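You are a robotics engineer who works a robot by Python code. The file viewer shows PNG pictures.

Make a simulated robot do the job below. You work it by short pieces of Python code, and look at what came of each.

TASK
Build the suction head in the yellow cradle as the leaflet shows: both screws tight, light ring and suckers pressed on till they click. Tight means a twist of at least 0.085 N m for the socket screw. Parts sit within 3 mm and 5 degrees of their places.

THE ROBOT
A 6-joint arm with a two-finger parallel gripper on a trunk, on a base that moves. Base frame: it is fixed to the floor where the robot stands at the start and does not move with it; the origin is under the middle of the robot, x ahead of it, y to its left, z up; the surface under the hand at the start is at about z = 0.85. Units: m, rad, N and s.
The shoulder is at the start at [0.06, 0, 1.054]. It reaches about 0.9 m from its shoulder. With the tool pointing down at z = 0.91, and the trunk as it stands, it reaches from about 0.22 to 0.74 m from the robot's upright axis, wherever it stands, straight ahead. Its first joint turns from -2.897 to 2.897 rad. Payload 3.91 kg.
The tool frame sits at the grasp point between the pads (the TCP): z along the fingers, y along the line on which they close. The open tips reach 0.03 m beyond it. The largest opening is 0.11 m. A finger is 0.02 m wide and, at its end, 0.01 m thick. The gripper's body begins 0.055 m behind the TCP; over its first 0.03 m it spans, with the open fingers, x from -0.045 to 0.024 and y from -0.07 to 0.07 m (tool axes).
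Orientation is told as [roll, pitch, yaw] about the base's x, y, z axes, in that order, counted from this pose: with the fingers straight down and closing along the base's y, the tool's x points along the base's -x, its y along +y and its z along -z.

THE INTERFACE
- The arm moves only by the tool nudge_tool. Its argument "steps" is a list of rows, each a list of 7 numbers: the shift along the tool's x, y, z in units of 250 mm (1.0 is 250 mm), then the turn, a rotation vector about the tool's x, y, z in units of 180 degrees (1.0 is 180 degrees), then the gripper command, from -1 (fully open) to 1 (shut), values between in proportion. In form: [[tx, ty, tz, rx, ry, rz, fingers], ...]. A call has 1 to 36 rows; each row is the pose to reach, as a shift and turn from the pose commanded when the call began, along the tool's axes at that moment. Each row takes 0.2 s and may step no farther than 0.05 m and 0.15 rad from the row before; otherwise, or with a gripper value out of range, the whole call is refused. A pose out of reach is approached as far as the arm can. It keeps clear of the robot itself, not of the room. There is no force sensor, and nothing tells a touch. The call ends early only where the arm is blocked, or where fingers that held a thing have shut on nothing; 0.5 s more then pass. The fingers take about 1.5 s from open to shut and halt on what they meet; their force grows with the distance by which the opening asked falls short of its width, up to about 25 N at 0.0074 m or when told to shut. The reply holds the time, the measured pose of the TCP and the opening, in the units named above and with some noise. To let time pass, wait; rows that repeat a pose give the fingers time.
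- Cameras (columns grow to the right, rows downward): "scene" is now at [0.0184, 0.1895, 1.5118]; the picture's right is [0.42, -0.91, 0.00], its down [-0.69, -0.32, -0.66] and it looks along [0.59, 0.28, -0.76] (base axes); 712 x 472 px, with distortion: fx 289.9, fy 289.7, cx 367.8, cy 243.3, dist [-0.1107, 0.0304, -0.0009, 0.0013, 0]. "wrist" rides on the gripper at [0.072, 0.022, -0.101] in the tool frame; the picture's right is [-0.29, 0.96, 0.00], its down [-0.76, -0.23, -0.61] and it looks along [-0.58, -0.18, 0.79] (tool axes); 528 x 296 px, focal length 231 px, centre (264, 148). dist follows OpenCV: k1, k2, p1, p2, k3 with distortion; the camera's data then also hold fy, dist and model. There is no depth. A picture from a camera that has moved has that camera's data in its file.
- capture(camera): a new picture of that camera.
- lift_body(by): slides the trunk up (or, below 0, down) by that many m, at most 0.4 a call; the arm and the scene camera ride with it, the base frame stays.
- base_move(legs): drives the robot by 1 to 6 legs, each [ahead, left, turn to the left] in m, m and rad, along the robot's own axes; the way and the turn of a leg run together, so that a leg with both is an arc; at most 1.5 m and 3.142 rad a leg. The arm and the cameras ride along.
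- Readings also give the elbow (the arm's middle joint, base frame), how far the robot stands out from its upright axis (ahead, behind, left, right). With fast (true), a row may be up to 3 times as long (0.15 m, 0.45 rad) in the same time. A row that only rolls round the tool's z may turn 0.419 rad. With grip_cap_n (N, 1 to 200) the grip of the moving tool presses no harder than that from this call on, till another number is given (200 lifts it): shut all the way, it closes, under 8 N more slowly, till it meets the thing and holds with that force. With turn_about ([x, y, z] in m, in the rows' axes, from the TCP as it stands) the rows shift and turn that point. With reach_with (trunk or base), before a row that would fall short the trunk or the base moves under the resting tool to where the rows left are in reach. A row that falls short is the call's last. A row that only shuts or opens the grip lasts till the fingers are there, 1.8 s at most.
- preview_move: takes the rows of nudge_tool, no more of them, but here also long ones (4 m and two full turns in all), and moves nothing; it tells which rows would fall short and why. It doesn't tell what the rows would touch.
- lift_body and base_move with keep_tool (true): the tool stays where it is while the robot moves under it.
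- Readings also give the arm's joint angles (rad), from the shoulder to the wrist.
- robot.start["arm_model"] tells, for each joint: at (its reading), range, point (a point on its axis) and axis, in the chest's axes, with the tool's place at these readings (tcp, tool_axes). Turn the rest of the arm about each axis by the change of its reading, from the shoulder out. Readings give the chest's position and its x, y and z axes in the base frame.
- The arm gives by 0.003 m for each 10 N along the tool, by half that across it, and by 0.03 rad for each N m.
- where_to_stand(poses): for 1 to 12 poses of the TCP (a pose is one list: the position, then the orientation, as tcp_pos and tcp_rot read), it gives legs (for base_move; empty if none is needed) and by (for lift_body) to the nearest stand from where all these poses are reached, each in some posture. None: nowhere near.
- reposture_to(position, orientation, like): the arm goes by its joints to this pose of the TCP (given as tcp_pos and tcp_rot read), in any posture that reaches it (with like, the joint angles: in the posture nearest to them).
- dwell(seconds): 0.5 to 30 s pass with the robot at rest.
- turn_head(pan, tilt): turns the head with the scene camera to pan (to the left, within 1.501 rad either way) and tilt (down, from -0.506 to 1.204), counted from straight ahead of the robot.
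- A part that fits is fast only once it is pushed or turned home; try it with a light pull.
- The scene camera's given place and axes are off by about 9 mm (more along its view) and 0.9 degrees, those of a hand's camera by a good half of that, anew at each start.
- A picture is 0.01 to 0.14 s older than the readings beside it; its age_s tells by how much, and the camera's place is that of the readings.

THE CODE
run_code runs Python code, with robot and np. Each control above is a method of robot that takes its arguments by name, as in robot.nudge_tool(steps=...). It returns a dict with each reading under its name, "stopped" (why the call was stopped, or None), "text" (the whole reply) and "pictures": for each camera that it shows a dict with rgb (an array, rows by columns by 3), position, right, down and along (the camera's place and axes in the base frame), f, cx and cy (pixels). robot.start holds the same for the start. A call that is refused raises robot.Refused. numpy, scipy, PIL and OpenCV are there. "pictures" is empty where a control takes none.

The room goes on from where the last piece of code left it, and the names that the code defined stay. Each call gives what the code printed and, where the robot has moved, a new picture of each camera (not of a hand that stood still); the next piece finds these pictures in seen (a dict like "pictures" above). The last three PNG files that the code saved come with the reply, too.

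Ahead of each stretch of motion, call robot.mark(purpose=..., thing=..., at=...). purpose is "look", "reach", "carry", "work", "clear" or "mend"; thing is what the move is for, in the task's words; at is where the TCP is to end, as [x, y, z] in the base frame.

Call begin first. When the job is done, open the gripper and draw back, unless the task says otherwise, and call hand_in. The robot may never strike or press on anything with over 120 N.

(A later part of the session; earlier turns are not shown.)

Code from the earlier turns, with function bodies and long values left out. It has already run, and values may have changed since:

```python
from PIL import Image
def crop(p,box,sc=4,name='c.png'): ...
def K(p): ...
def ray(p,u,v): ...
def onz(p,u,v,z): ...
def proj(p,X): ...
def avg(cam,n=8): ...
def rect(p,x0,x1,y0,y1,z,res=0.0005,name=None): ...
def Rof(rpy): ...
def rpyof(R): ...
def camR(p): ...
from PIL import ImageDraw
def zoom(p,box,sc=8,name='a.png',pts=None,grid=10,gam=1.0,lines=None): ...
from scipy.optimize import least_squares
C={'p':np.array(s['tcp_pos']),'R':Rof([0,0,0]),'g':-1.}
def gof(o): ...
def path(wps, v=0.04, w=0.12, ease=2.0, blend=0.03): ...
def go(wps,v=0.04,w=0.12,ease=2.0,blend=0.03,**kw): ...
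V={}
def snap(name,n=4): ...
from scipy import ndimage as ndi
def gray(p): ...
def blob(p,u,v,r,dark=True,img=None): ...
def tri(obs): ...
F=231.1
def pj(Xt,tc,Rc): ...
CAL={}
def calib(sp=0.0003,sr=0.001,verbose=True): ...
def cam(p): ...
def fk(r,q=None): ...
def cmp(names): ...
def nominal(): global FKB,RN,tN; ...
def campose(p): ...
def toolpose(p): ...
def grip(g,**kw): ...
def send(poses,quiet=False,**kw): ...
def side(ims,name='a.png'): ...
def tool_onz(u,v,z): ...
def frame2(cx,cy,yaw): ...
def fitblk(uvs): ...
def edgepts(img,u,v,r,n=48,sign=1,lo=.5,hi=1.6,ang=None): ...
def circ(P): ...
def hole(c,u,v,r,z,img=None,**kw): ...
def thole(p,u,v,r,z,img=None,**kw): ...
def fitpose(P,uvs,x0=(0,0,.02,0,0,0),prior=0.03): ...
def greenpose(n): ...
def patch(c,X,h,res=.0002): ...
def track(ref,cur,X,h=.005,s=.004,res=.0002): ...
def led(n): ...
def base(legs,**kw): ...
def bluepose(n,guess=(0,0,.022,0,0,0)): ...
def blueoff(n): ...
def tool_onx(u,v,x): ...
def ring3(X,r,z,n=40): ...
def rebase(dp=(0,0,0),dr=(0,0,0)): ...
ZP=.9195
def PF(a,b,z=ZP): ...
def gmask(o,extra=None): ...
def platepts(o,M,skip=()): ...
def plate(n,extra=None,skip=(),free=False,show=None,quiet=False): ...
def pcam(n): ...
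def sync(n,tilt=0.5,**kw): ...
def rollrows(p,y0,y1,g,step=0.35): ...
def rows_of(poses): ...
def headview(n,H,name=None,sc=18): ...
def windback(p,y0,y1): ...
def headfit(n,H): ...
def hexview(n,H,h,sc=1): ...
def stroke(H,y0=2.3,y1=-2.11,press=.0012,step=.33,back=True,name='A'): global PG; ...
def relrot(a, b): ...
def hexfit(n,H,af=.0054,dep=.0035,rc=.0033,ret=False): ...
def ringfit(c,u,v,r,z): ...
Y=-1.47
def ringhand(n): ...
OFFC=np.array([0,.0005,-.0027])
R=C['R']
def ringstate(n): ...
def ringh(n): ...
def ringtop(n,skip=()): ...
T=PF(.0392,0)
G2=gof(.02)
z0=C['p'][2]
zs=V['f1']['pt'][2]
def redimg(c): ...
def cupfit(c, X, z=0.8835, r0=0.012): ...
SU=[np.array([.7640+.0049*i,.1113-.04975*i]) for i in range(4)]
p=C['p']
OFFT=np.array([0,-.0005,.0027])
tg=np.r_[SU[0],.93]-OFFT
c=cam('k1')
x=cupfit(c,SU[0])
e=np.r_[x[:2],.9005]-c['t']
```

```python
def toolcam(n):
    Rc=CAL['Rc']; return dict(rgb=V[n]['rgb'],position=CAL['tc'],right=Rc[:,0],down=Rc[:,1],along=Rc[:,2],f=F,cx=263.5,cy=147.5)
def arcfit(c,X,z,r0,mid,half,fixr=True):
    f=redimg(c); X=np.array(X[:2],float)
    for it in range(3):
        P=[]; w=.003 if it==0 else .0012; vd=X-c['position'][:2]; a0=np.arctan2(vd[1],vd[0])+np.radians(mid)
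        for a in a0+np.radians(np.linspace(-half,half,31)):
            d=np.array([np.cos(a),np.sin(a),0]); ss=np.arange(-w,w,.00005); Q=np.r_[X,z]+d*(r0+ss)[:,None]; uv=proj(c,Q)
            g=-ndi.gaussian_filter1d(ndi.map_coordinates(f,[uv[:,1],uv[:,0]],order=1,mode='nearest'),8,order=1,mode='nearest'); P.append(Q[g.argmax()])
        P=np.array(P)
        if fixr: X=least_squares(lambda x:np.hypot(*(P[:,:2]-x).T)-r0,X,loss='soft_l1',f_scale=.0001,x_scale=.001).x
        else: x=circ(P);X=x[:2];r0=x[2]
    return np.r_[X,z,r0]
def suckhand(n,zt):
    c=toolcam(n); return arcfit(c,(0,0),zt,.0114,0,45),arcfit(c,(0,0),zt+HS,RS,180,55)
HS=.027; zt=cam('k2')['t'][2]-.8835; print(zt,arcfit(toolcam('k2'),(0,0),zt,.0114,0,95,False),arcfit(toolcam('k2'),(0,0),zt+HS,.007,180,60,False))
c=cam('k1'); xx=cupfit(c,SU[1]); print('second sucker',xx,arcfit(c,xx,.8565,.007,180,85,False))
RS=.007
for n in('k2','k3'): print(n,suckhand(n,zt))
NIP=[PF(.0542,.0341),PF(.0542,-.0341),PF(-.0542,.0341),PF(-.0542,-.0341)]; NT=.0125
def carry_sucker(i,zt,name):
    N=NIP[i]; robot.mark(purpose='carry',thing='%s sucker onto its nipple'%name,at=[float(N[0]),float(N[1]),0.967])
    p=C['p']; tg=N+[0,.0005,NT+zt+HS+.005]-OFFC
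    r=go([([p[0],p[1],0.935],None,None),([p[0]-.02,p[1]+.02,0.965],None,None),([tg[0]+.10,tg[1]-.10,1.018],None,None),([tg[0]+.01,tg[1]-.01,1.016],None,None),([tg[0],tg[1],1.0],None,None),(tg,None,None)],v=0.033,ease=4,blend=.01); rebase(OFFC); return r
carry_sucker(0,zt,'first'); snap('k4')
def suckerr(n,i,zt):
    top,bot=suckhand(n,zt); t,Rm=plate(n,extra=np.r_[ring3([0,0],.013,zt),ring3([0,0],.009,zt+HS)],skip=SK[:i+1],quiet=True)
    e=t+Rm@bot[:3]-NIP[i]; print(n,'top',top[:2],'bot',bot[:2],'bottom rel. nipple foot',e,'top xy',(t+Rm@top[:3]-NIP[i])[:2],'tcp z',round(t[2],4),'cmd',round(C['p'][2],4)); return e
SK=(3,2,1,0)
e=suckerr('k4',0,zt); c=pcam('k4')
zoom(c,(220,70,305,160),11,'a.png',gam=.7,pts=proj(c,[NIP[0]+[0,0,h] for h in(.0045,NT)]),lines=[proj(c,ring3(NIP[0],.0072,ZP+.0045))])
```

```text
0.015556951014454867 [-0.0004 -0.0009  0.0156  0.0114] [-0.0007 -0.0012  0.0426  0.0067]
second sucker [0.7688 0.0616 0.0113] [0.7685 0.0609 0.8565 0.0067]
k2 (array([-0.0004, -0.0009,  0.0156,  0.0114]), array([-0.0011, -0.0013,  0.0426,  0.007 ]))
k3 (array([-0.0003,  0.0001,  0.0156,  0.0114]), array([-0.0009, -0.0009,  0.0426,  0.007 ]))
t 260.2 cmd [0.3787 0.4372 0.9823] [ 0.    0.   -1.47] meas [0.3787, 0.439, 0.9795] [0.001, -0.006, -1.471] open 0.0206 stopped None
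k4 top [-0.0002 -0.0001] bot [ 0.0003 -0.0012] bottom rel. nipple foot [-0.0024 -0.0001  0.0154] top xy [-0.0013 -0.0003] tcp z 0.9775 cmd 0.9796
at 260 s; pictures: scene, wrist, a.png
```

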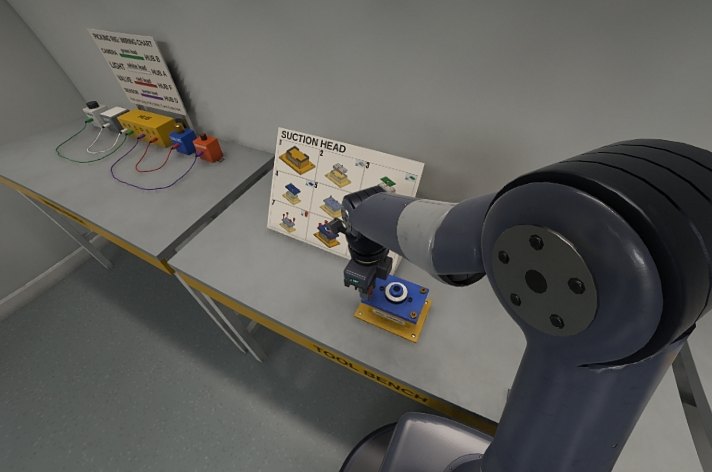

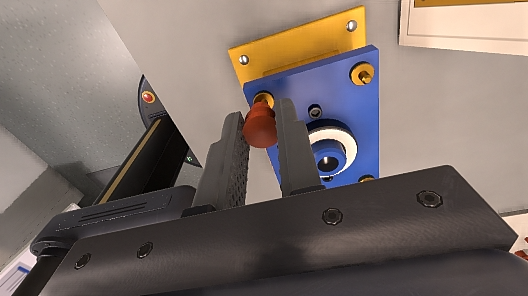

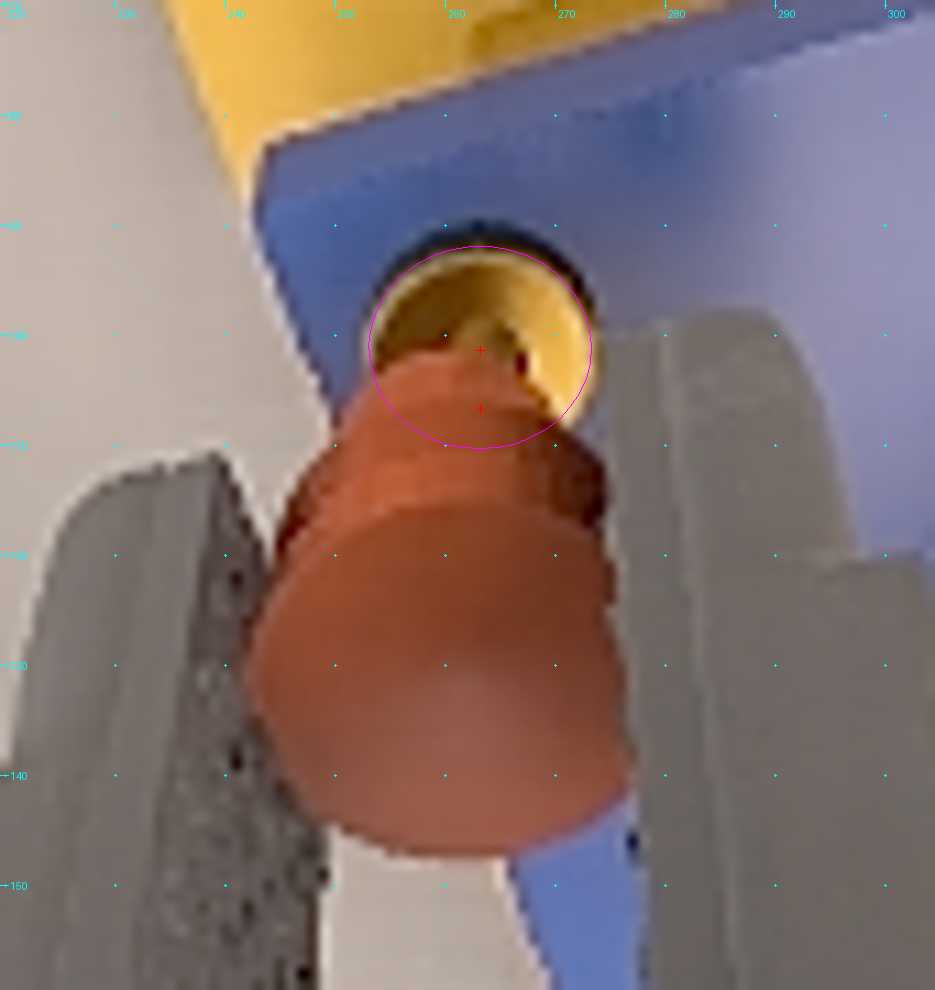

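```python
def redimg(c):
    I=c['rgb']; return np.clip(np.minimum(I[...,0]-2*I[...,1]+I[...,2],.6*(I[...,0]-I[...,2])),-25,None)
RS=.0067
for n in('k2','k3'): print(n,suckhand(n,zt))
e=suckerr('k4',0,zt)
p=C['p']-np.r_[e[:2]*.75,0]; R=C['R']
r=send([(p+[0,0,dz],R,1) for dz in(-.0004,-.001)]); snap('k5'); e=suckerr('k5',0,zt)
def suckview(n,i,name=None,sc=9):
    c=pcam(n); return zoom(c,(225,75,300,160),sc,name,gam=.7,pts=proj(c,[NIP[i]+[0,0,h] for h in(.0045,NT)]),lines=[proj(c,ring3(NIP[i],.0072,ZP+.0045))])
suckview('k5',0,'a.png')
```

```text
k2 (array([-0.0004, -0.001 ,  0.0156,  0.0114]), array([-0.0007, -0.0015,  0.0426,  0.0067]))
k3 (array([-0.0003,  0.0002,  0.0156,  0.0114]), array([-0.0006, -0.0009,  0.0426,  0.0067]))
k4 top [-0.0002 -0.0002] bot [-0.0002 -0.0009] bottom rel. nipple foot [-0.0021 -0.0006  0.0154] top xy [-0.0014 -0.0003] tcp z 0.9775 cmd 0.9796
t 261.0 cmd [0.3802 0.4381 0.9786] [ 0.    0.   -1.47] meas [0.3805, 0.4382, 0.9772] [0.001, -0.006, -1.471] open 0.0206 stopped None
k5 top [-0.0002 -0.0001] bot [-0.0004 -0.0008] bottom rel. nipple foot [0.0007 0.     0.0153] top xy [0.0013 0.0005] tcp z 0.9774 cmd 0.9786
at 261 s; pictures: scene, wrist, a.png
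```

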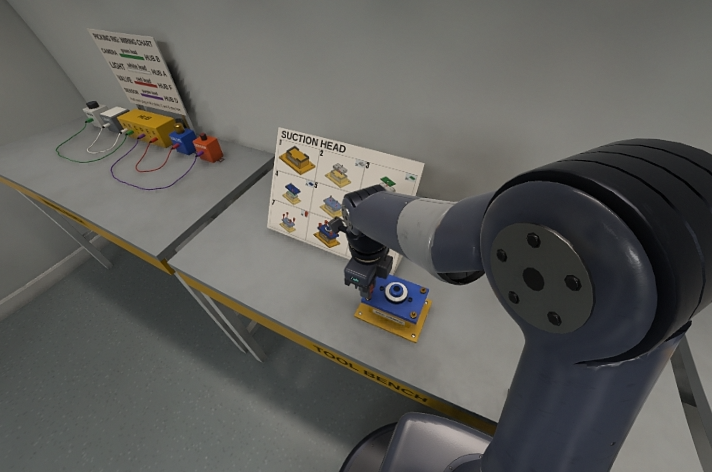

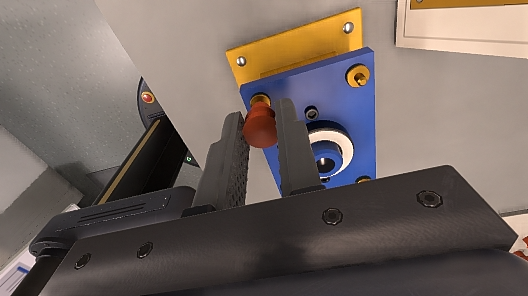

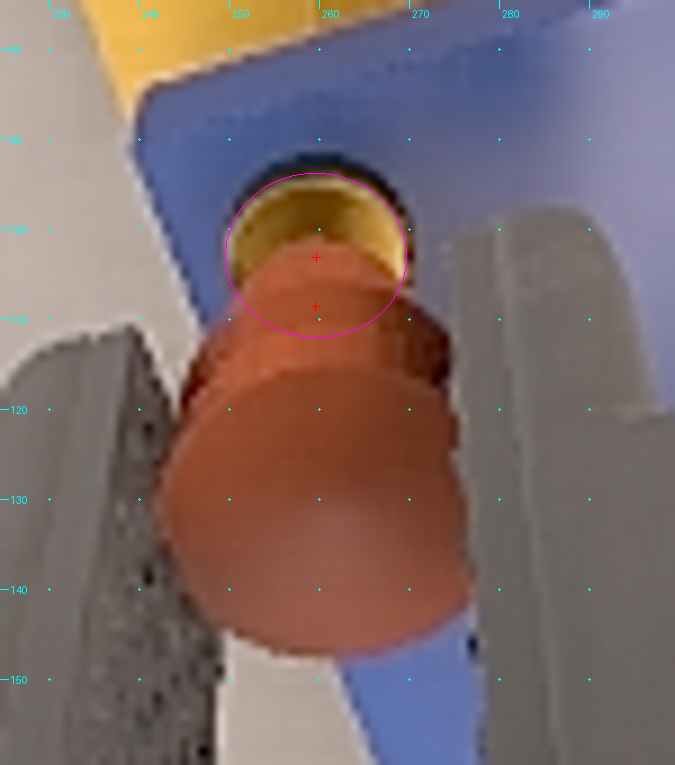

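```python
p=C['p']+[-.0002,0,0]
r=send([(p+[0,0,dz],R,1) for dz in(-.0015,-.003,-.0045,-.006,-.0075)]); snap('k6'); e=suckerr('k6',0,zt)
suckview('k6',0,'a.png')
```

```text
t 262.3 cmd [0.38   0.4381 0.9711] [ 0.    0.   -1.47] meas [0.3802, 0.4376, 0.9709] [0.001, -0.006, -1.471] open 0.0206 stopped None
k6 top [-0.0002 -0.0001] bot [ 0.0004 -0.001 ] bottom rel. nipple foot [-0.      0.0004  0.0078] top xy [0.0008 0.    ] tcp z 0.9699 cmd 0.9711
at 262 s; pictures: scene, wrist, a.png
```

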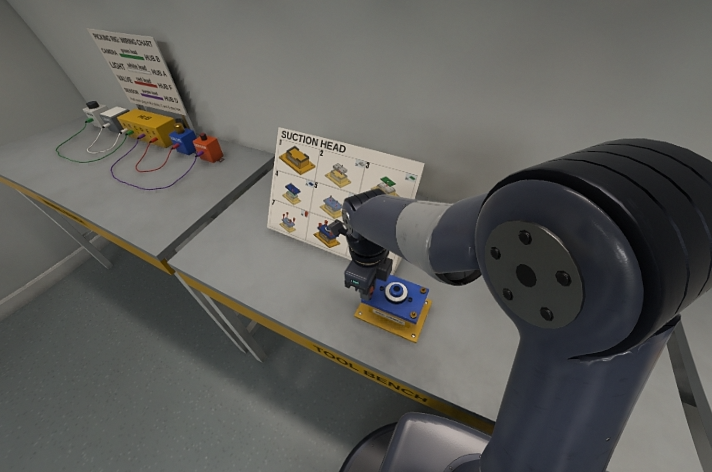

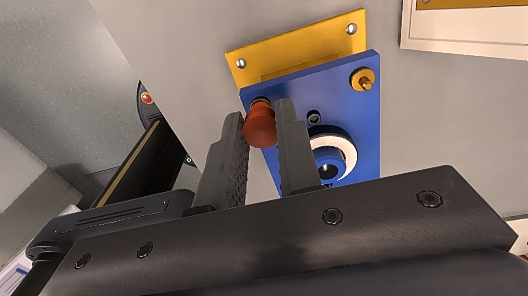

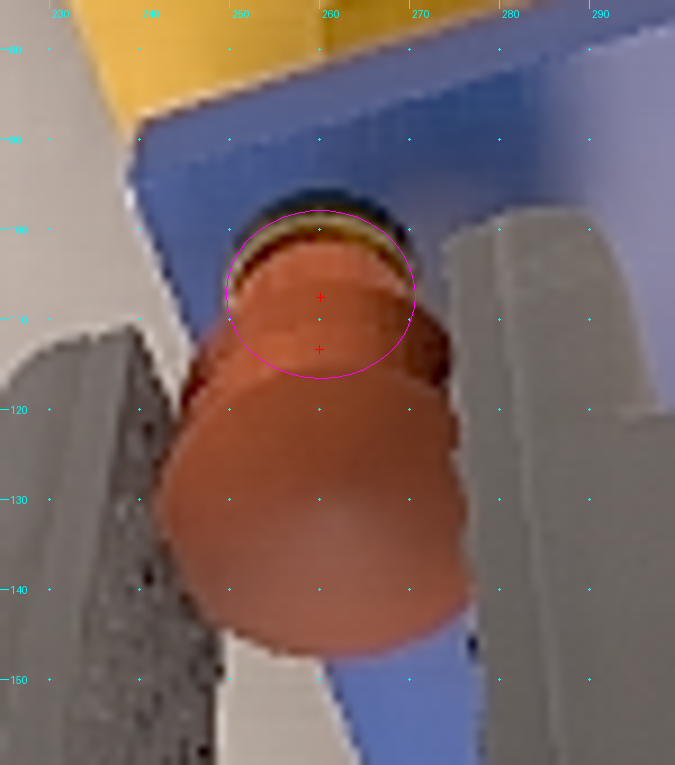

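```python
robot.mark(purpose='work',thing='first sucker: press on till it clicks',at=[float(NIP[0][0]),float(NIP[0][1]),0.966])
p=C['p']+[-.0003,0,0]
r=send([(p+[0,0,dz],R,1) for dz in(-.0018,-.0036,-.0054,-.007)]); snap('k7'); e=suckerr('k7',0,zt); print(V['k6']['px'][:6],V['k7']['px'][:6])
side([suckview(n,0) for n in('k6','k7')])
```

```text
t 263.3 cmd [0.3797 0.4381 0.9641] [ 0.    0.   -1.47] meas [0.3806, 0.4378, 0.9664] [0.005, -0.009, -1.468] open 0.0206 stopped None
k7 top [-0.0004 -0.0001] bot [-0.0008 -0.0005] bottom rel. nipple foot [-0.     -0.001   0.0045] top xy [ 0.0003 -0.0004] tcp z 0.9665 cmd 0.9641
[-0.0003  0.0002 -0.0001 -0.0001  0.0001 -0.0023] [-0.001  -0.0007 -0.0006 -0.      0.0001 -0.0024]
at 263 s; pictures: scene, wrist, a.png
```

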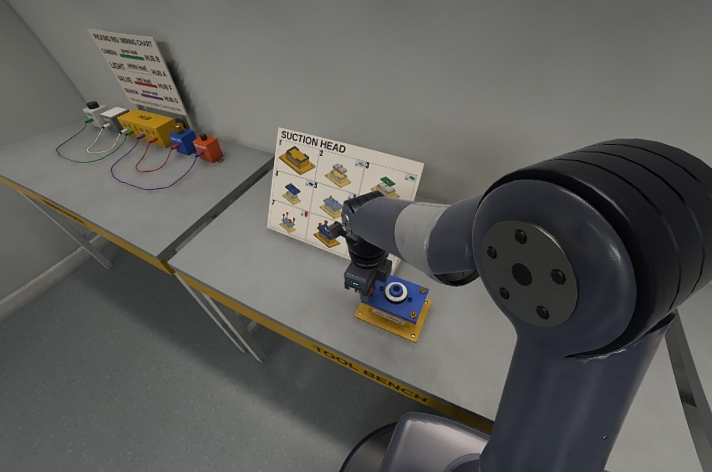

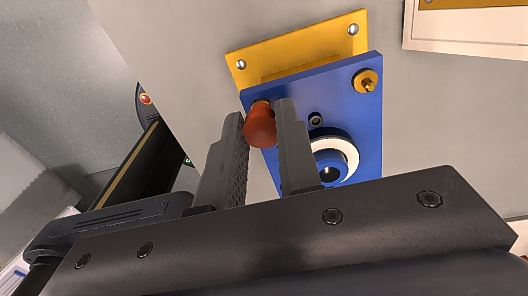

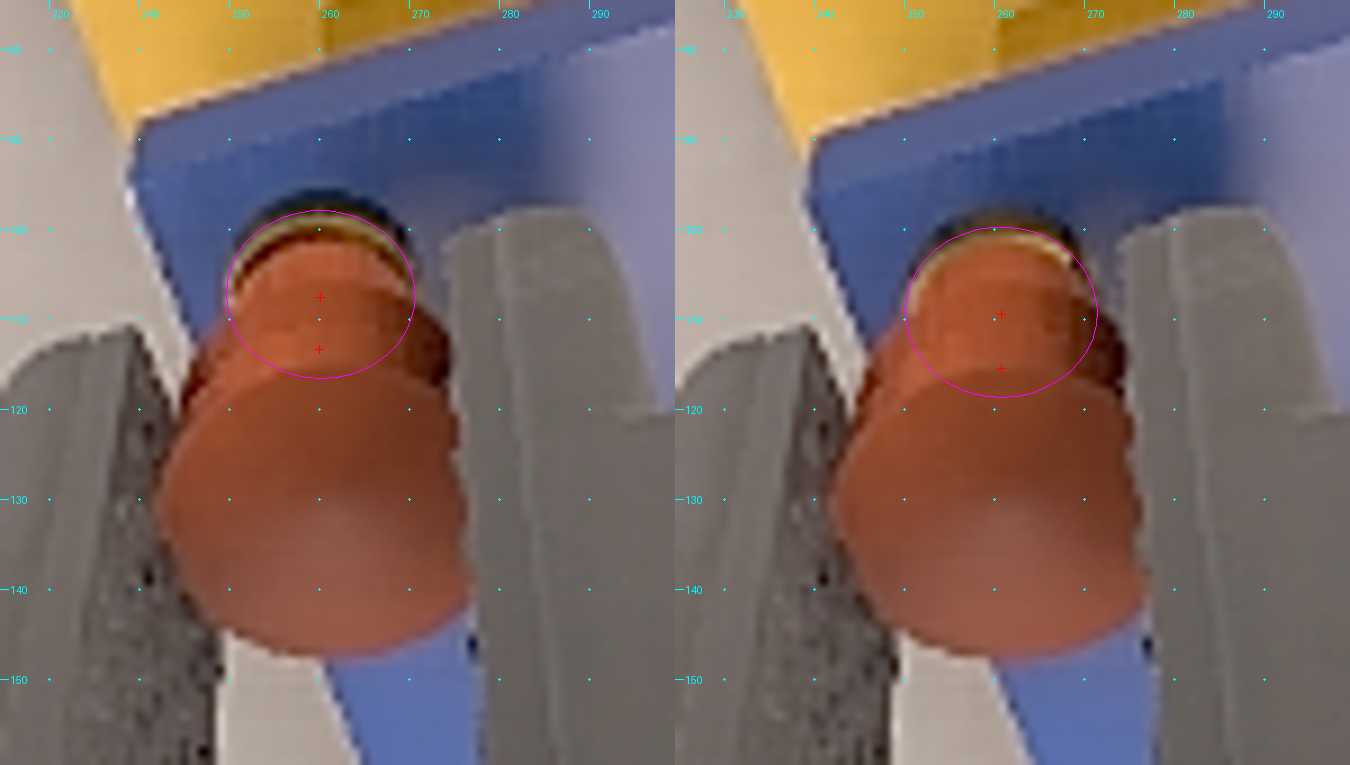

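```python
p=C['p'].copy()
r=send([(p+[0,0,-.0012],R,1)]); snap('k8'); e=suckerr('k8',0,zt); print(V['k8']['px'][:6])
zn=V['k8']['pt'][2]+.0008
r=send([([p[0],p[1],z],R,1) for z in(zn-.002,zn-.0003)],quiet=True)
r=send([([p[0],p[1],zn],R,1)],grip_cap_n=1); snap('k9'); e=suckerr('k9',0,zt)
side([suckview(n,0) for n in('k8','k9')])
```

```text
t 263.6 cmd [0.3797 0.4381 0.9629] [ 0.    0.   -1.47] meas [0.3806, 0.4379, 0.9664] [0.005, -0.009, -1.468] open 0.0206 stopped None
k8 top [-0.0004 -0.0001] bot [-0.0008 -0.0005] bottom rel. nipple foot [ 0.     -0.001   0.0044] top xy [ 0.0003 -0.0004] tcp z 0.9665 cmd 0.9629
[-0.001  -0.0007 -0.0006 -0.      0.0001 -0.0024]
t 265.0 cmd [0.3797 0.4381 0.9673] [ 0.    0.   -1.47] meas [0.3808, 0.438, 0.9661] [0.0, -0.002, -1.47] open 0.0216 stopped None
k9 top [-0.001  -0.0001] bot [-0.0013 -0.0003] bottom rel. nipple foot [-0.     -0.0012  0.0042] top xy [ 0.0001 -0.0008] tcp z 0.9662 cmd 0.9673
at 265 s; pictures: scene, wrist, a.png
```

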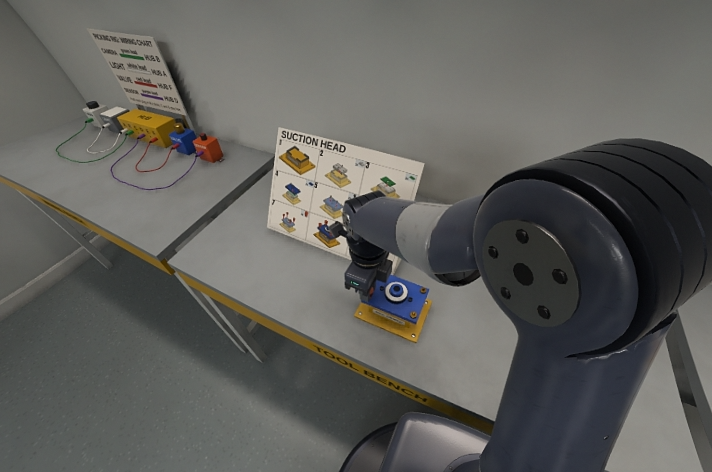

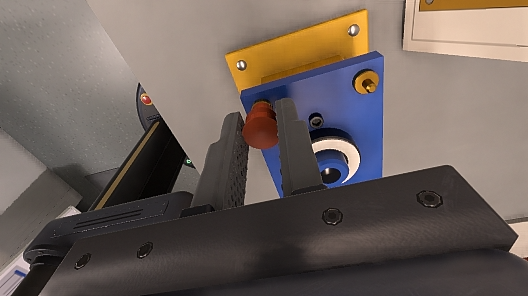

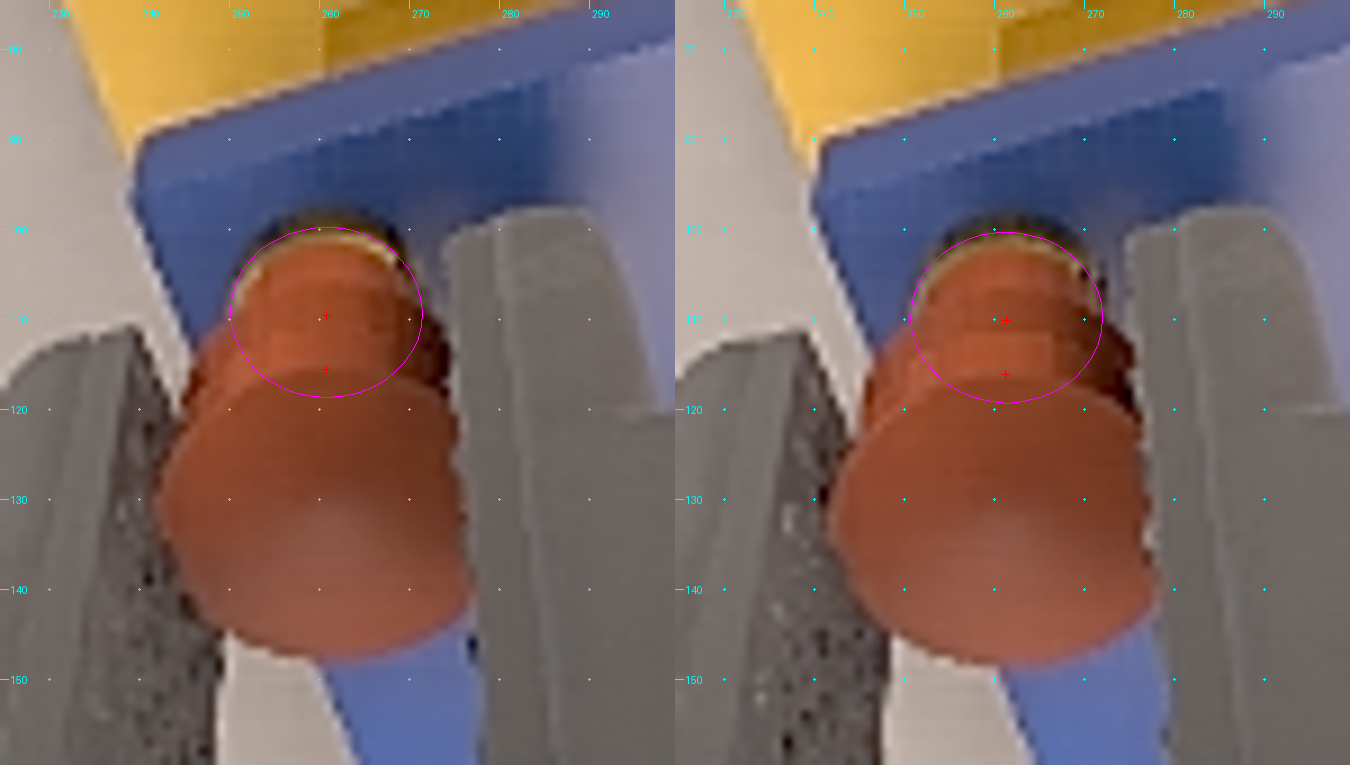

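```python
def suckh(n,i,nk=None):
    plate(n,skip=SK[:(i+1 if nk is None else nk)],quiet=True); c=pcam(n)
    x=arcfit(c,NIP[i],ZP+.0315,.0114,0,45); vd=NIP[i][:2]-c['position'][:2]; s_=np.linalg.norm(vd); dz=c['position'][2]-x[2]
    h=.0315+((x[:2]-NIP[i][:2])@vd/s_)*dz/s_; print(n,'tcp z',round(c['t'][2],4),'cup top above plate',round(h,4)); return h
r=send([([p[0],p[1],zn+d],R,1) for d in(.0013,.0027,.004)]); snap('k10')
for n in('k6','k8','k9','k10'): suckh(n,0)
side([suckview(n,0) for n in('k9','k10')])
```

```text
t 266.1 cmd [0.3797 0.4381 0.9713] [ 0.    0.   -1.47] meas [0.3792, 0.4391, 0.969] [0.0, -0.004, -1.47] open 0.0215 stopped None
k6 tcp z 0.9699 cup top above plate 0.0353
k8 tcp z 0.9665 cup top above plate 0.0319
k9 tcp z 0.9662 cup top above plate 0.0322
k10 tcp z 0.969 cup top above plate 0.0326
at 266 s; pictures: scene, wrist, a.png
```

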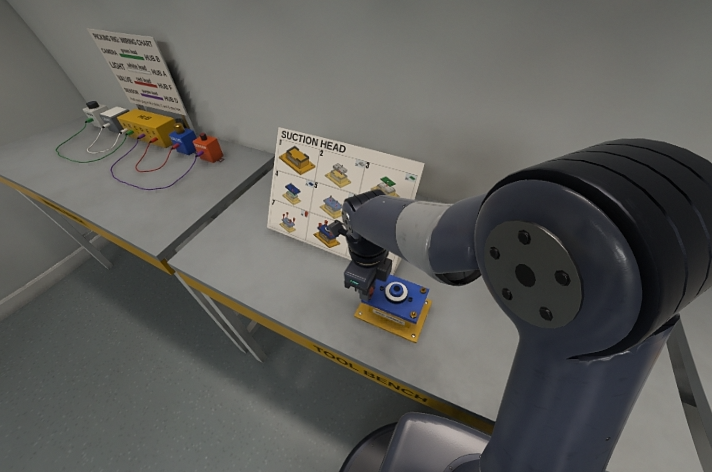

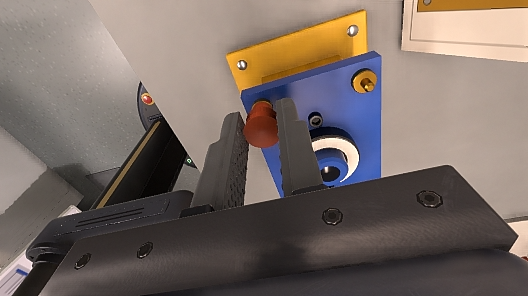

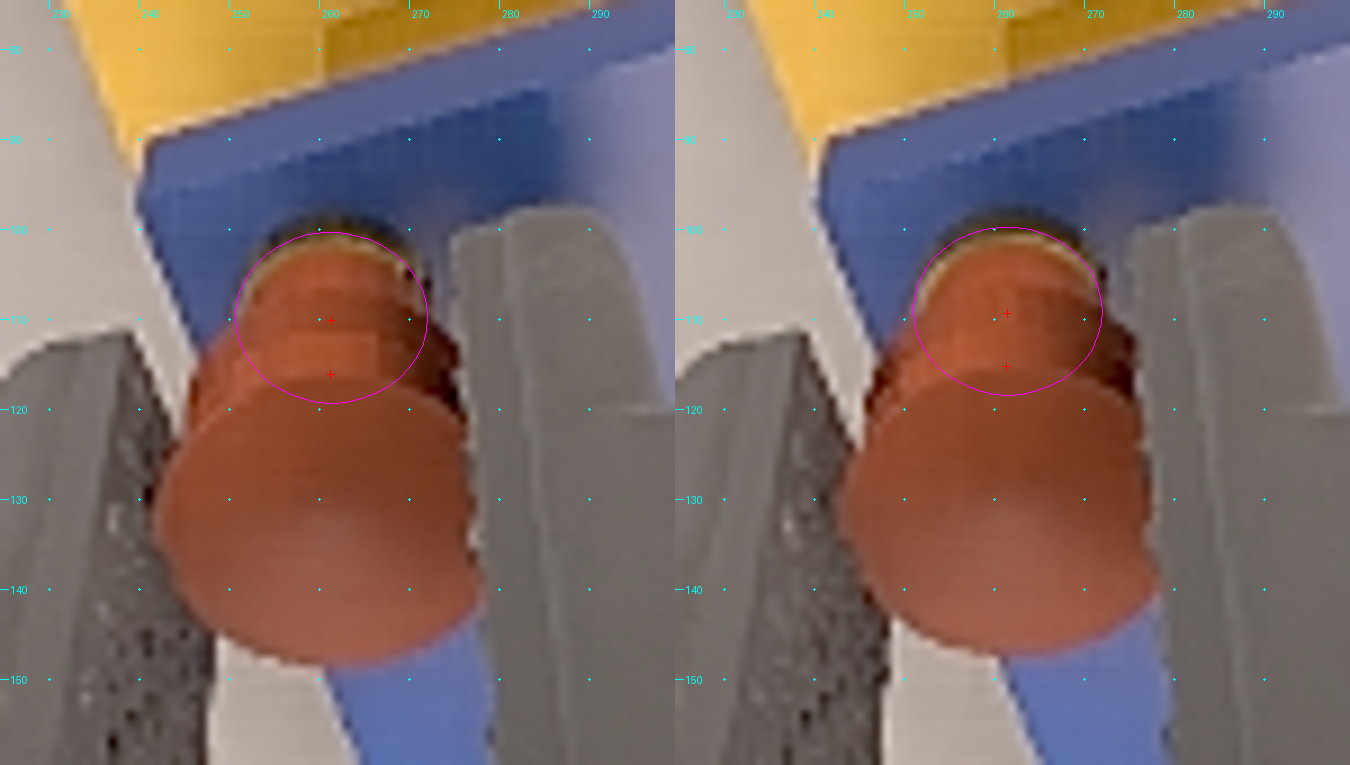

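```python
NAMES=['first','second','third','fourth']; ZT={}
def fetch(i):
    p=C['p'].copy(); g=gof(.036)
    robot.mark(purpose='clear',thing='%s sucker'%NAMES[i-1],at=[float(p[0]),float(p[1]),float(p[2])])
    send([(p,C['R'],g)],grip_cap_n=200,quiet=True); snap('q%d_'%i); suckh('q%d_'%i,i-1)
    robot.mark(purpose='reach',thing='%s sucker'%NAMES[i],at=[float(SU[i][0]),float(SU[i][1]),0.9])
    tg=np.r_[SU[i],.927]-OFFT
    go([([p[0],p[1],0.995],None,None),([p[0]+.03,p[1]-.03,1.003],None,None),([p[0]+.13,p[1]-.14,1.0],None,None),([tg[0]-.008,tg[1]+.008,0.952],Y,None),(tg,Y,None)],v=0.038,ease=3,blend=.008); n='q%d'%i; snap(n+'a'); rebase(OFFT)
    c=cam(n+'a'); x=cupfit(c,SU[i]); e=np.r_[x[:2],.9005]-c['t']; print('cup',x,'e',e); assert abs(x[2]-.0114)<.0005 and np.linalg.norm(e[:2])<.004
    go([(C['p']+e*[.6,.6,1]+[-.0006,0,0],None,None)],v=0.01,ease=2); snap(n+'b')
    zt=cam(n+'b')['t'][2]-.8835; x=arcfit(toolcam(n+'b'),(0,0),zt,.0114,0,95,False); print('in jaws',x); assert np.linalg.norm(x[:2])<.003
    rows=[]
    if abs(x[1])>.001: rows=[(C['p']+C['R']@[0,x[1]*.6,0],C['R'],gof(.03))]
    r=send(rows+[(rows[0][0] if rows else C['p'],C['R'],1)]); assert .019<r['opening']<.023
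    ZT[i]=zt; carry_sucker(i,zt,NAMES[i]); snap(n+'c'); return suckerr(n+'c',i,zt)
e=fetch(1); suckview('q1c',1,'a.png')
```

```text
q1_ tcp z 0.9697 cup top above plate 0.0322
t 271.5 cmd [0.7689 0.062  0.9243] [ 0.    0.   -1.47] meas [0.7699, 0.0606, 0.9253] [0.0, -0.004, -1.47] open 0.0355 stopped None
cup [0.7688 0.0609 0.0113] e [-0.0011 -0.0007 -0.025 ]
t 272.9 cmd [0.7677 0.0611 0.902 ] [ 0.    0.   -1.47] meas [0.7685, 0.0605, 0.9015] [0.0, -0.004, -1.47] open 0.0355 stopped None
in jaws [0.0003 0.0003 0.0182 0.0114]
t 273.7 cmd [0.7677 0.0611 0.902 ] [ 0.    0.   -1.47] meas [0.7686, 0.0602, 0.9017] [-0.002, -0.004, -1.47] open 0.0205 stopped None
t 279.2 cmd [0.4465 0.4437 0.9849] [ 0.    0.   -1.47] meas [0.4469, 0.4457, 0.9814] [0.006, -0.003, -1.469] open 0.0205 stopped None
q1c top [0.0007 0.0001] bot [0.0007 0.0001] bottom rel. nipple foot [-0.0005  0.0019  0.0163] top xy [-0.0007  0.0019] tcp z 0.981 cmd 0.9822
at 279 s; pictures: scene, wrist, a.png
```

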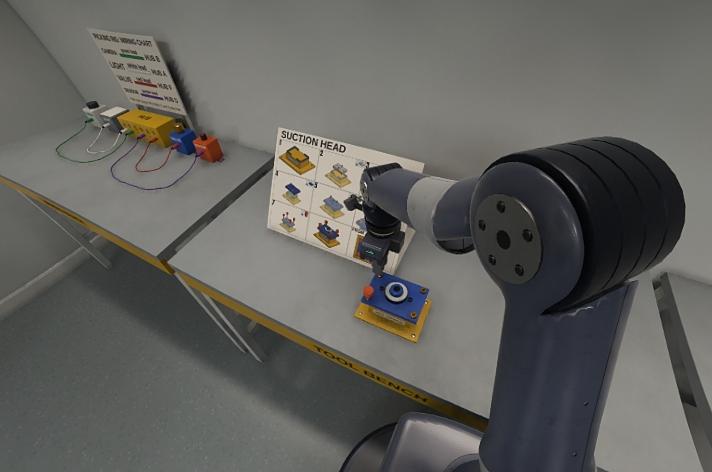

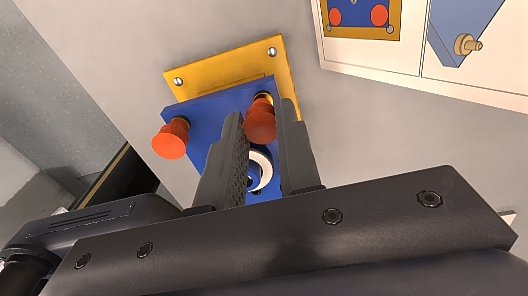

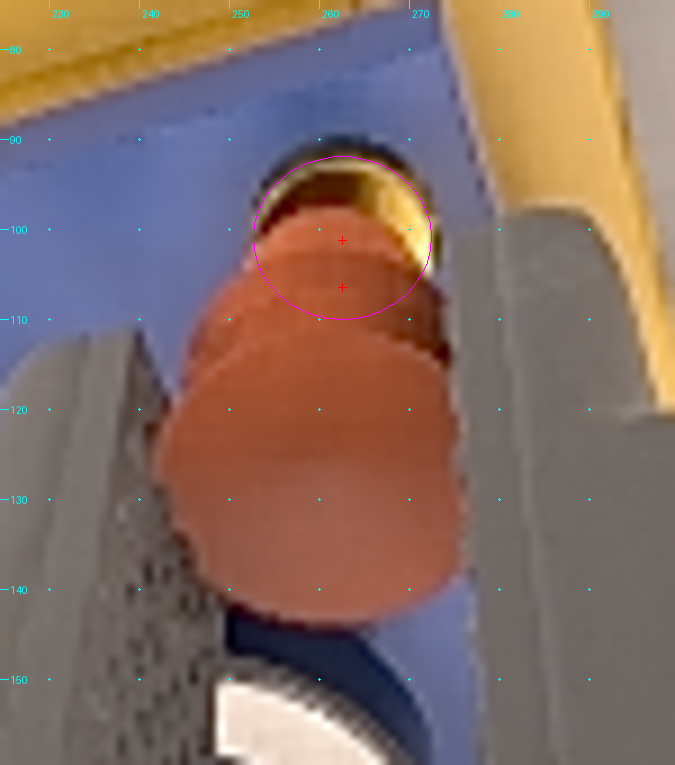

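```python
def align(i,e):
    for k in range(3):
        d=e[:2]-[0,-.0003]
        if np.linalg.norm(d)<.0007: break
        p=C['p']-np.r_[d*.65,0]; dz=-min(.0012,max(0,e[2]-NT-.002))
        send([(p+[0,0,dz*.4],C['R'],1),(p+[0,0,dz],C['R'],1)]); n='q%dd'%i; snap(n); e=suckerr(n,i,ZT[i])
    return e
e=align(1,e); suckview('q1d',1,'a.png')
```

```text
t 279.8 cmd [0.4468 0.4428 0.981 ] [ 0.    0.   -1.47] meas [0.4462, 0.4432, 0.9814] [0.006, -0.003, -1.469] open 0.0205 stopped None
q1d top [0.0007 0.0001] bot [0.0007 0.0002] bottom rel. nipple foot [-0.0002  0.      0.0156] top xy [-0.0005  0.0001] tcp z 0.9803 cmd 0.981
at 280 s; pictures: scene, wrist, a.png
```

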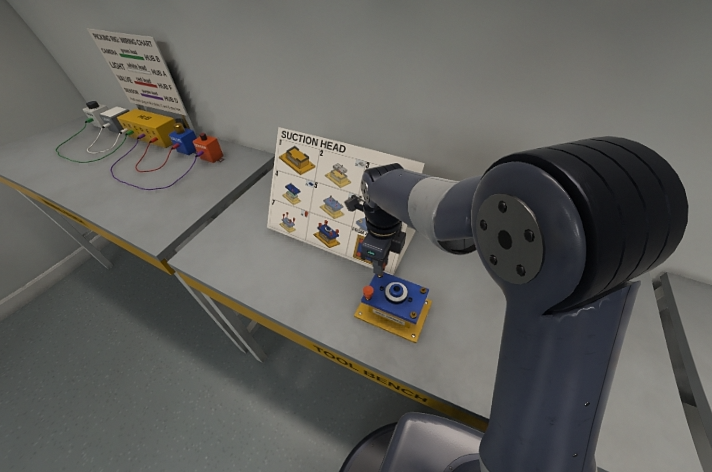

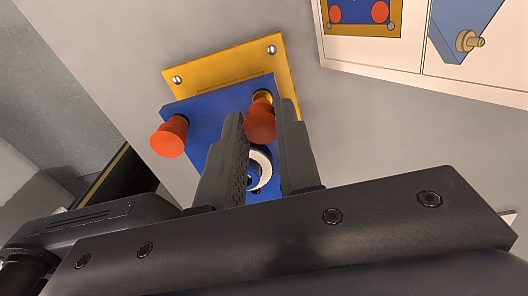

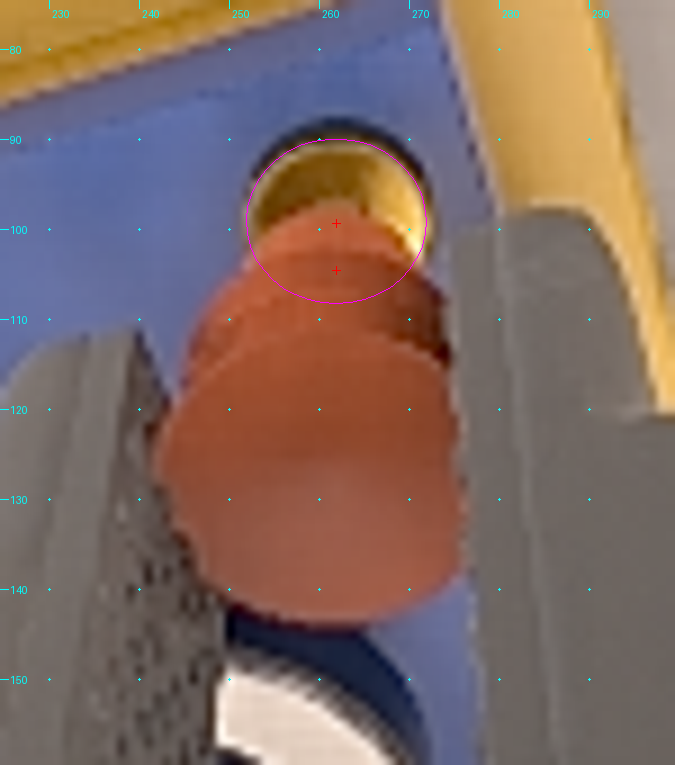

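```python
def seat(i,e):
    n='q%d'%i; R=C['R']; p=C['p']-np.r_[(e[:2]-[0,-.0003])*.4,0]; zs=p[2]-(e[2]-.0044)
    send([([p[0],p[1],z],R,1) for z in np.linspace(p[2],zs+.0035,6)[1:]]); snap(n+'e'); e1=suckerr(n+'e',i,ZT[i])
    if e1[2]>.0100 or np.linalg.norm(e1[:2])>.002: print('not on the nipple'); return False
    robot.mark(purpose='work',thing='%s sucker: press on till it clicks'%NAMES[i],at=[float(NIP[i][0]),float(NIP[i][1]),float(zs)])
    send([([p[0],p[1],z],R,1) for z in zs+np.array([.0015,-.0005,-.0025,-.004,-.0048])]); snap(n+'f'); e2=suckerr(n+'f',i,ZT[i])
    if e2[2]>.0056: print('not home'); return False
    send([([p[0],p[1],z],R,1) for z in(zs-.0025,zs-.0008)],quiet=True)
    send([([p[0],p[1],zs-.0005],R,1)],grip_cap_n=1); snap(n+'g')
    send([([p[0],p[1],zs+d],R,1) for d in(.001,.0027,.0042)]); snap(n+'h')
    for k in 'fgh': suckh(n+k,i)
    side([suckview(n+k,i,sc=7) for k in 'efh']); return True
seat(1,e)
```

```text
t 281.0 cmd [0.4469 0.4427 0.9733] [ 0.    0.   -1.47] meas [0.4466, 0.4435, 0.9734] [0.006, -0.003, -1.469] open 0.0205 stopped None
q1e top [0.0008 0.0001] bot [0.0013 0.0002] bottom rel. nipple foot [-0.0005  0.0004  0.0074] top xy [-0.0007 -0.0001] tcp z 0.9721 cmd 0.9733
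t 282.1 cmd [0.4469 0.4427 0.965 ] [ 0.    0.   -1.47] meas [0.447, 0.4436, 0.9711] [0.005, 0.002, -1.468] open 0.0205 stopped None
q1f top [0.0007 0.0001] bot [0.0003 0.0001] bottom rel. nipple foot [ 0.0002 -0.0005  0.0051] top xy [ 0.     -0.0001] tcp z 0.9698 cmd 0.965
t 283.5 cmd [0.4469 0.4427 0.9693] [ 0.    0.   -1.47] meas [0.4472, 0.4435, 0.9711] [0.003, 0.004, -1.468] open 0.0216 stopped None
t 284.4 cmd [0.4469 0.4427 0.974 ] [ 0.    0.   -1.47] meas [0.4471, 0.4412, 0.9723] [0.0, -0.002, -1.47] open 0.0217 stopped None
q1f tcp z 0.9698 cup top above plate 0.0323
q1g tcp z 0.9698 cup top above plate 0.0322
q1h tcp z 0.9708 cup top above plate 0.0337
at 284 s; pictures: scene, wrist, a.png
```

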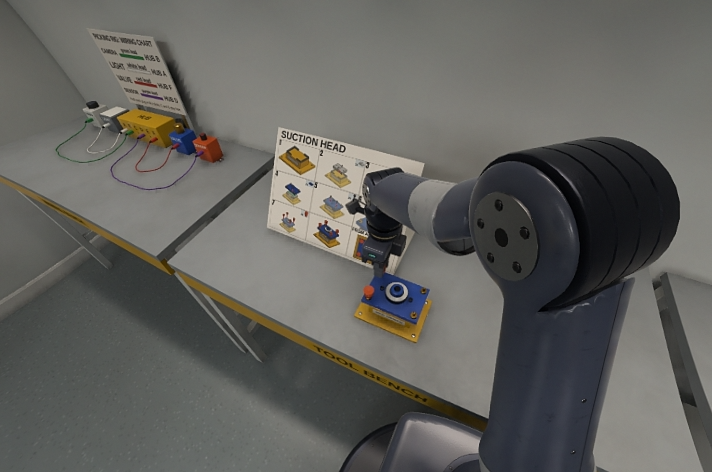

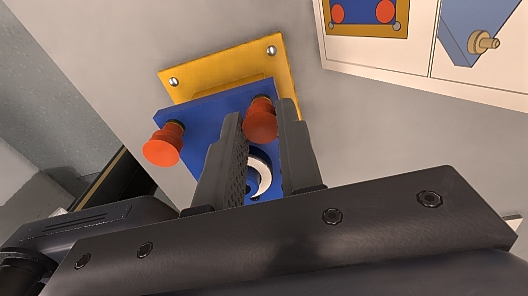

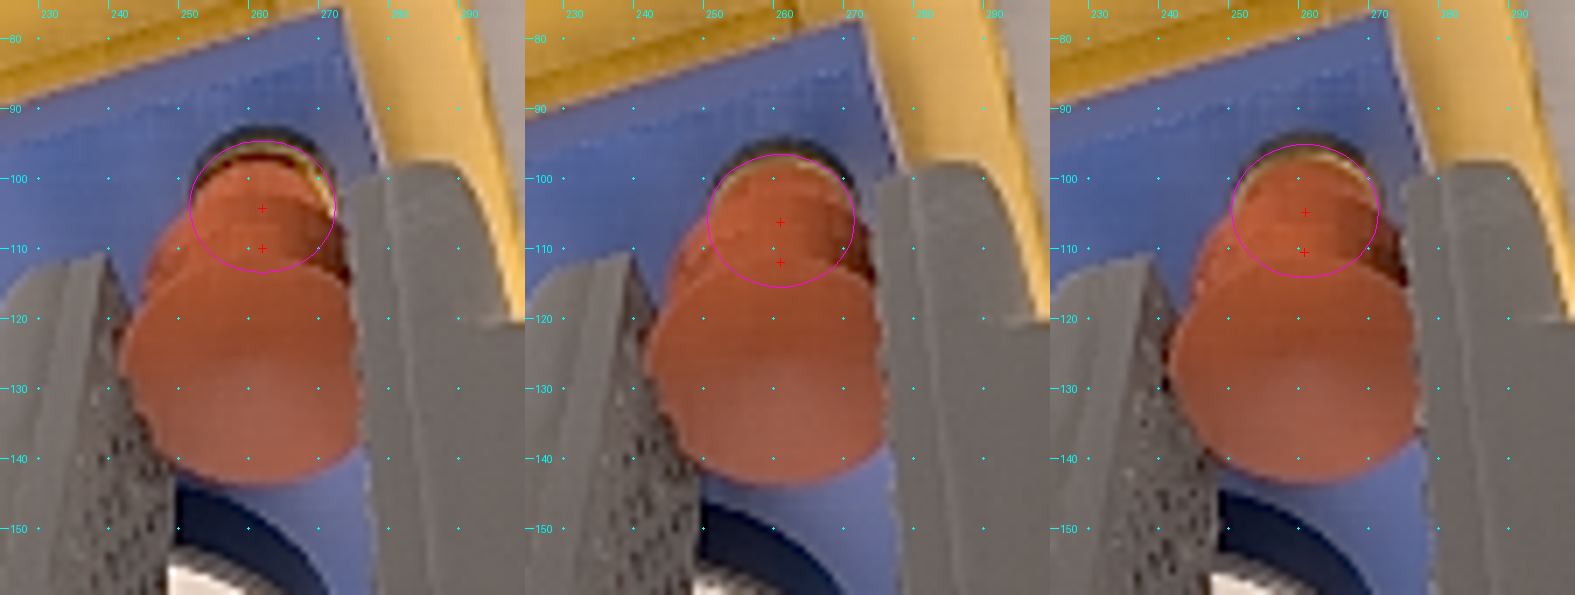

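```python
ims=[]
for n,i in(('k9',0),('k10',0),('q1_',0),('q1g',1),('q1h',1)):
    c=pcam(n); a=patch(c,NIP[i]+[0,.002,.0045],.012,.00007); im=Image.fromarray((np.clip(a/255,0,1)**.6*255).astype(np.uint8)[::-1]); ImageDraw.Draw(im).text((4,4),n,fill='white'); ims.append(im)
side(ims); cmp(['q1g','q1h'])
for n in('q1f','q1g','q1h'):
    c=cam(n); print(n,V[n]['px'][:6],[track(cam('q1g'),c,onz(cam('q1g'),*uv,.858),.007,.005)[:2] for uv in[(172,83),(271,51)]]); suckh(n,0,2)
side([zoom(V[n],(130,20,330,200),4,None,gam=.7,grid=20) for n in('q1g','q1h')],'b.png')
```

```text
q1g 
 cmd [0.4469 0.4427 0.9693] [ 0.    0.   -1.47] 
 tcp [0.4472, 0.4435, 0.9711] [0.003, 0.004, -1.468] 
 cam [0.4477 0.444  0.9707] [ 0.0033  0.0017 -1.4693] 
 fk  [0.4472 0.4417 0.9697] [ 0.0034  0.0002 -1.4696] 0.043
q1h 
 cmd [0.4469 0.4427 0.974 ] [ 0.    0.   -1.47] 
 tcp [0.4471, 0.4412, 0.9723] [0.0, -0.002, -1.47] 
 cam [0.4465 0.4414 0.9724] [ 0.0008 -0.0013 -1.4698] 
 fk  [0.4467 0.4408 0.9719] [ 0.0018 -0.0011 -1.4697] 0.046
q1f [-0.001  -0.0012 -0.001   0.     -0.0001 -0.0018] [(array([ 0.0001, -0.    ]), np.float32(0.97928274)), (array([ 0.0001, -0.0001]), np.float32(0.98333174))]
q1f tcp z 0.9698 cup top above plate 0.032
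q1g [-0.001  -0.0011 -0.001   0.     -0.0001 -0.0016] [(array([-0.,  0.]), np.float32(1.0)), (array([-0.,  0.]), np.float32(0.99999994))]
q1g tcp z 0.9698 cup top above plate 0.032
q1h [ 0.0002  0.001  -0.0016 -0.     -0.     -0.0009] [(array([-0.0009, -0.001 ]), np.float32(0.96015114)), (array([-0.0012, -0.0012]), np.float32(0.970798))]
q1h tcp z 0.9708 cup top above plate 0.0327
at 284 s; pictures: a.png, b.png
```

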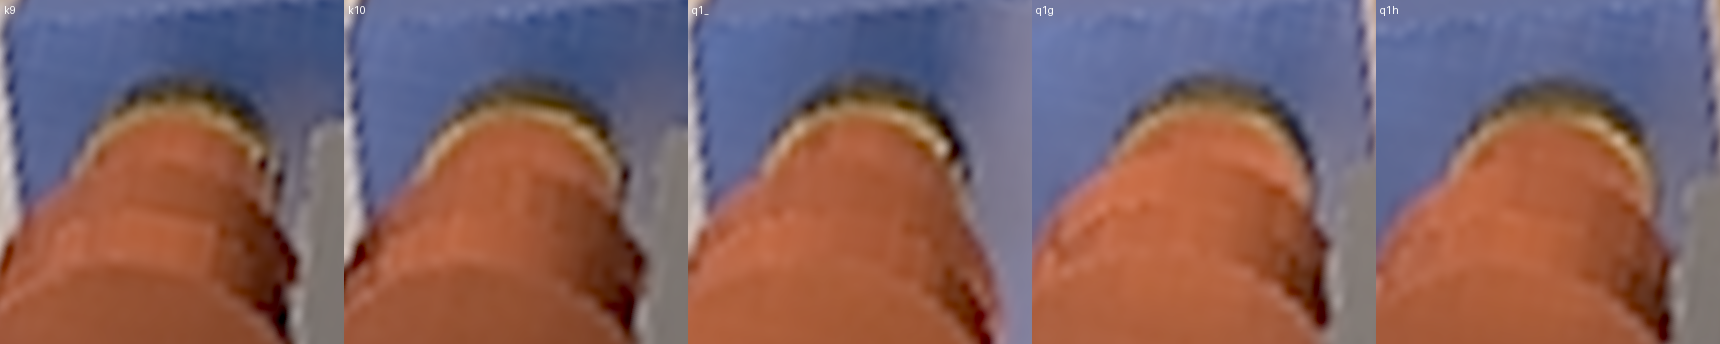

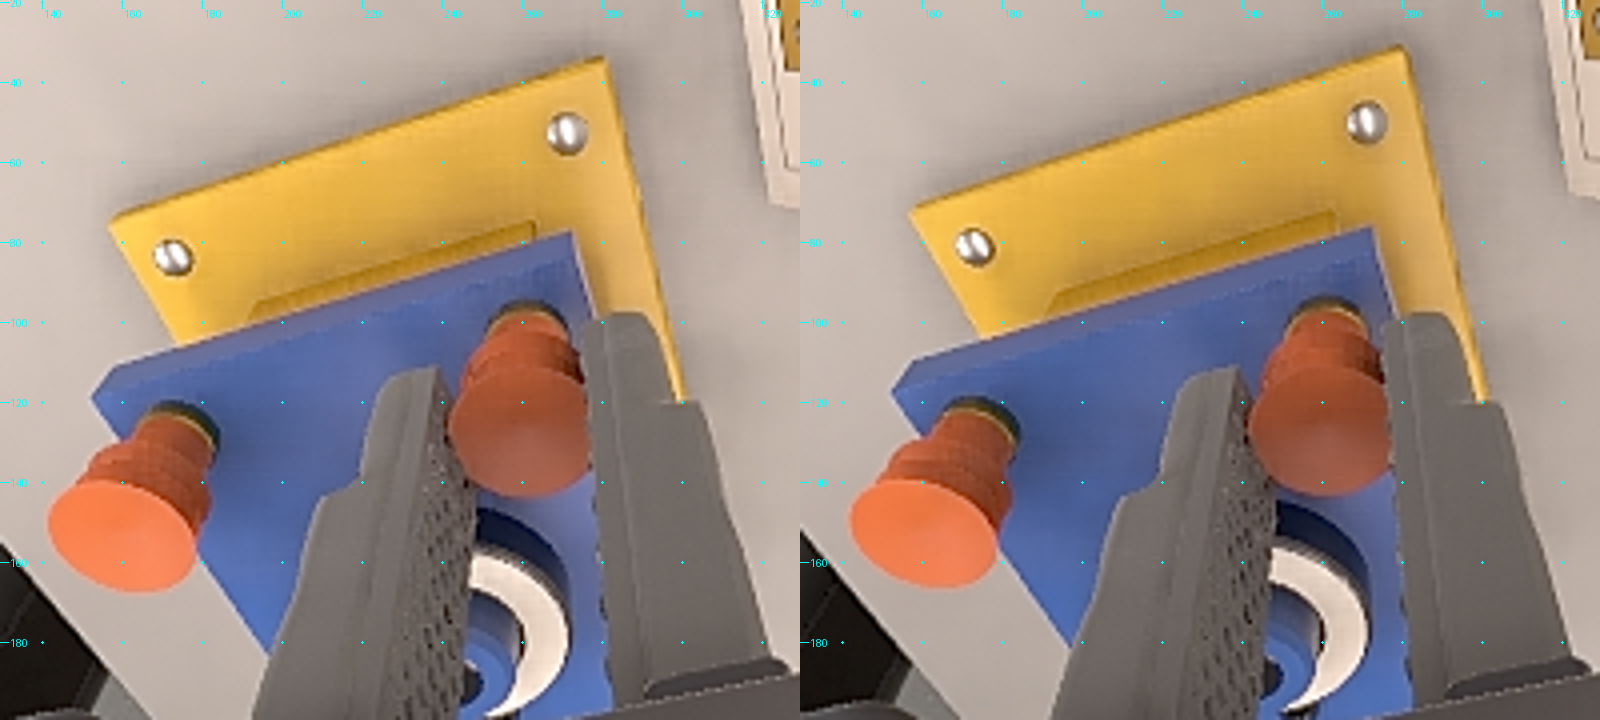

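```python
p=C['p'].copy(); R=C['R']
r=send([([p[0],p[1],z],R,1) for z in(.9715,.9693)],quiet=True)
r=send([([p[0],p[1],z],R,1) for z in(.968,.9665,.966,.9695)],grip_cap_n=200); snap('q1i'); suckh('q1i',1); suckh('q1i',0,2)
print([track(pcam('q1g'),pcam('q1i'),onz(pcam('q1g'),*uv,.858),.007,.005)[:2] for uv in[(172,83),(271,51)]])
side([zoom(V[n],(130,20,330,200),4,None,gam=.7,grid=20) for n in('q1g','q1i')],'b.png')
```

```text
t 286.1 cmd [0.4469 0.4427 0.9695] [ 0.    0.   -1.47] meas [0.4472, 0.4439, 0.9709] [0.002, 0.0, -1.47] open 0.0208 stopped None
q1i tcp z 0.9698 cup top above plate 0.0322
q1i tcp z 0.9698 cup top above plate 0.032
[(array([0.0003, 0.0001]), np.float32(0.96178263)), (array([ 0.0002, -0.0001]), np.float32(0.9763387))]
at 286 s; pictures: scene, wrist, b.png
```

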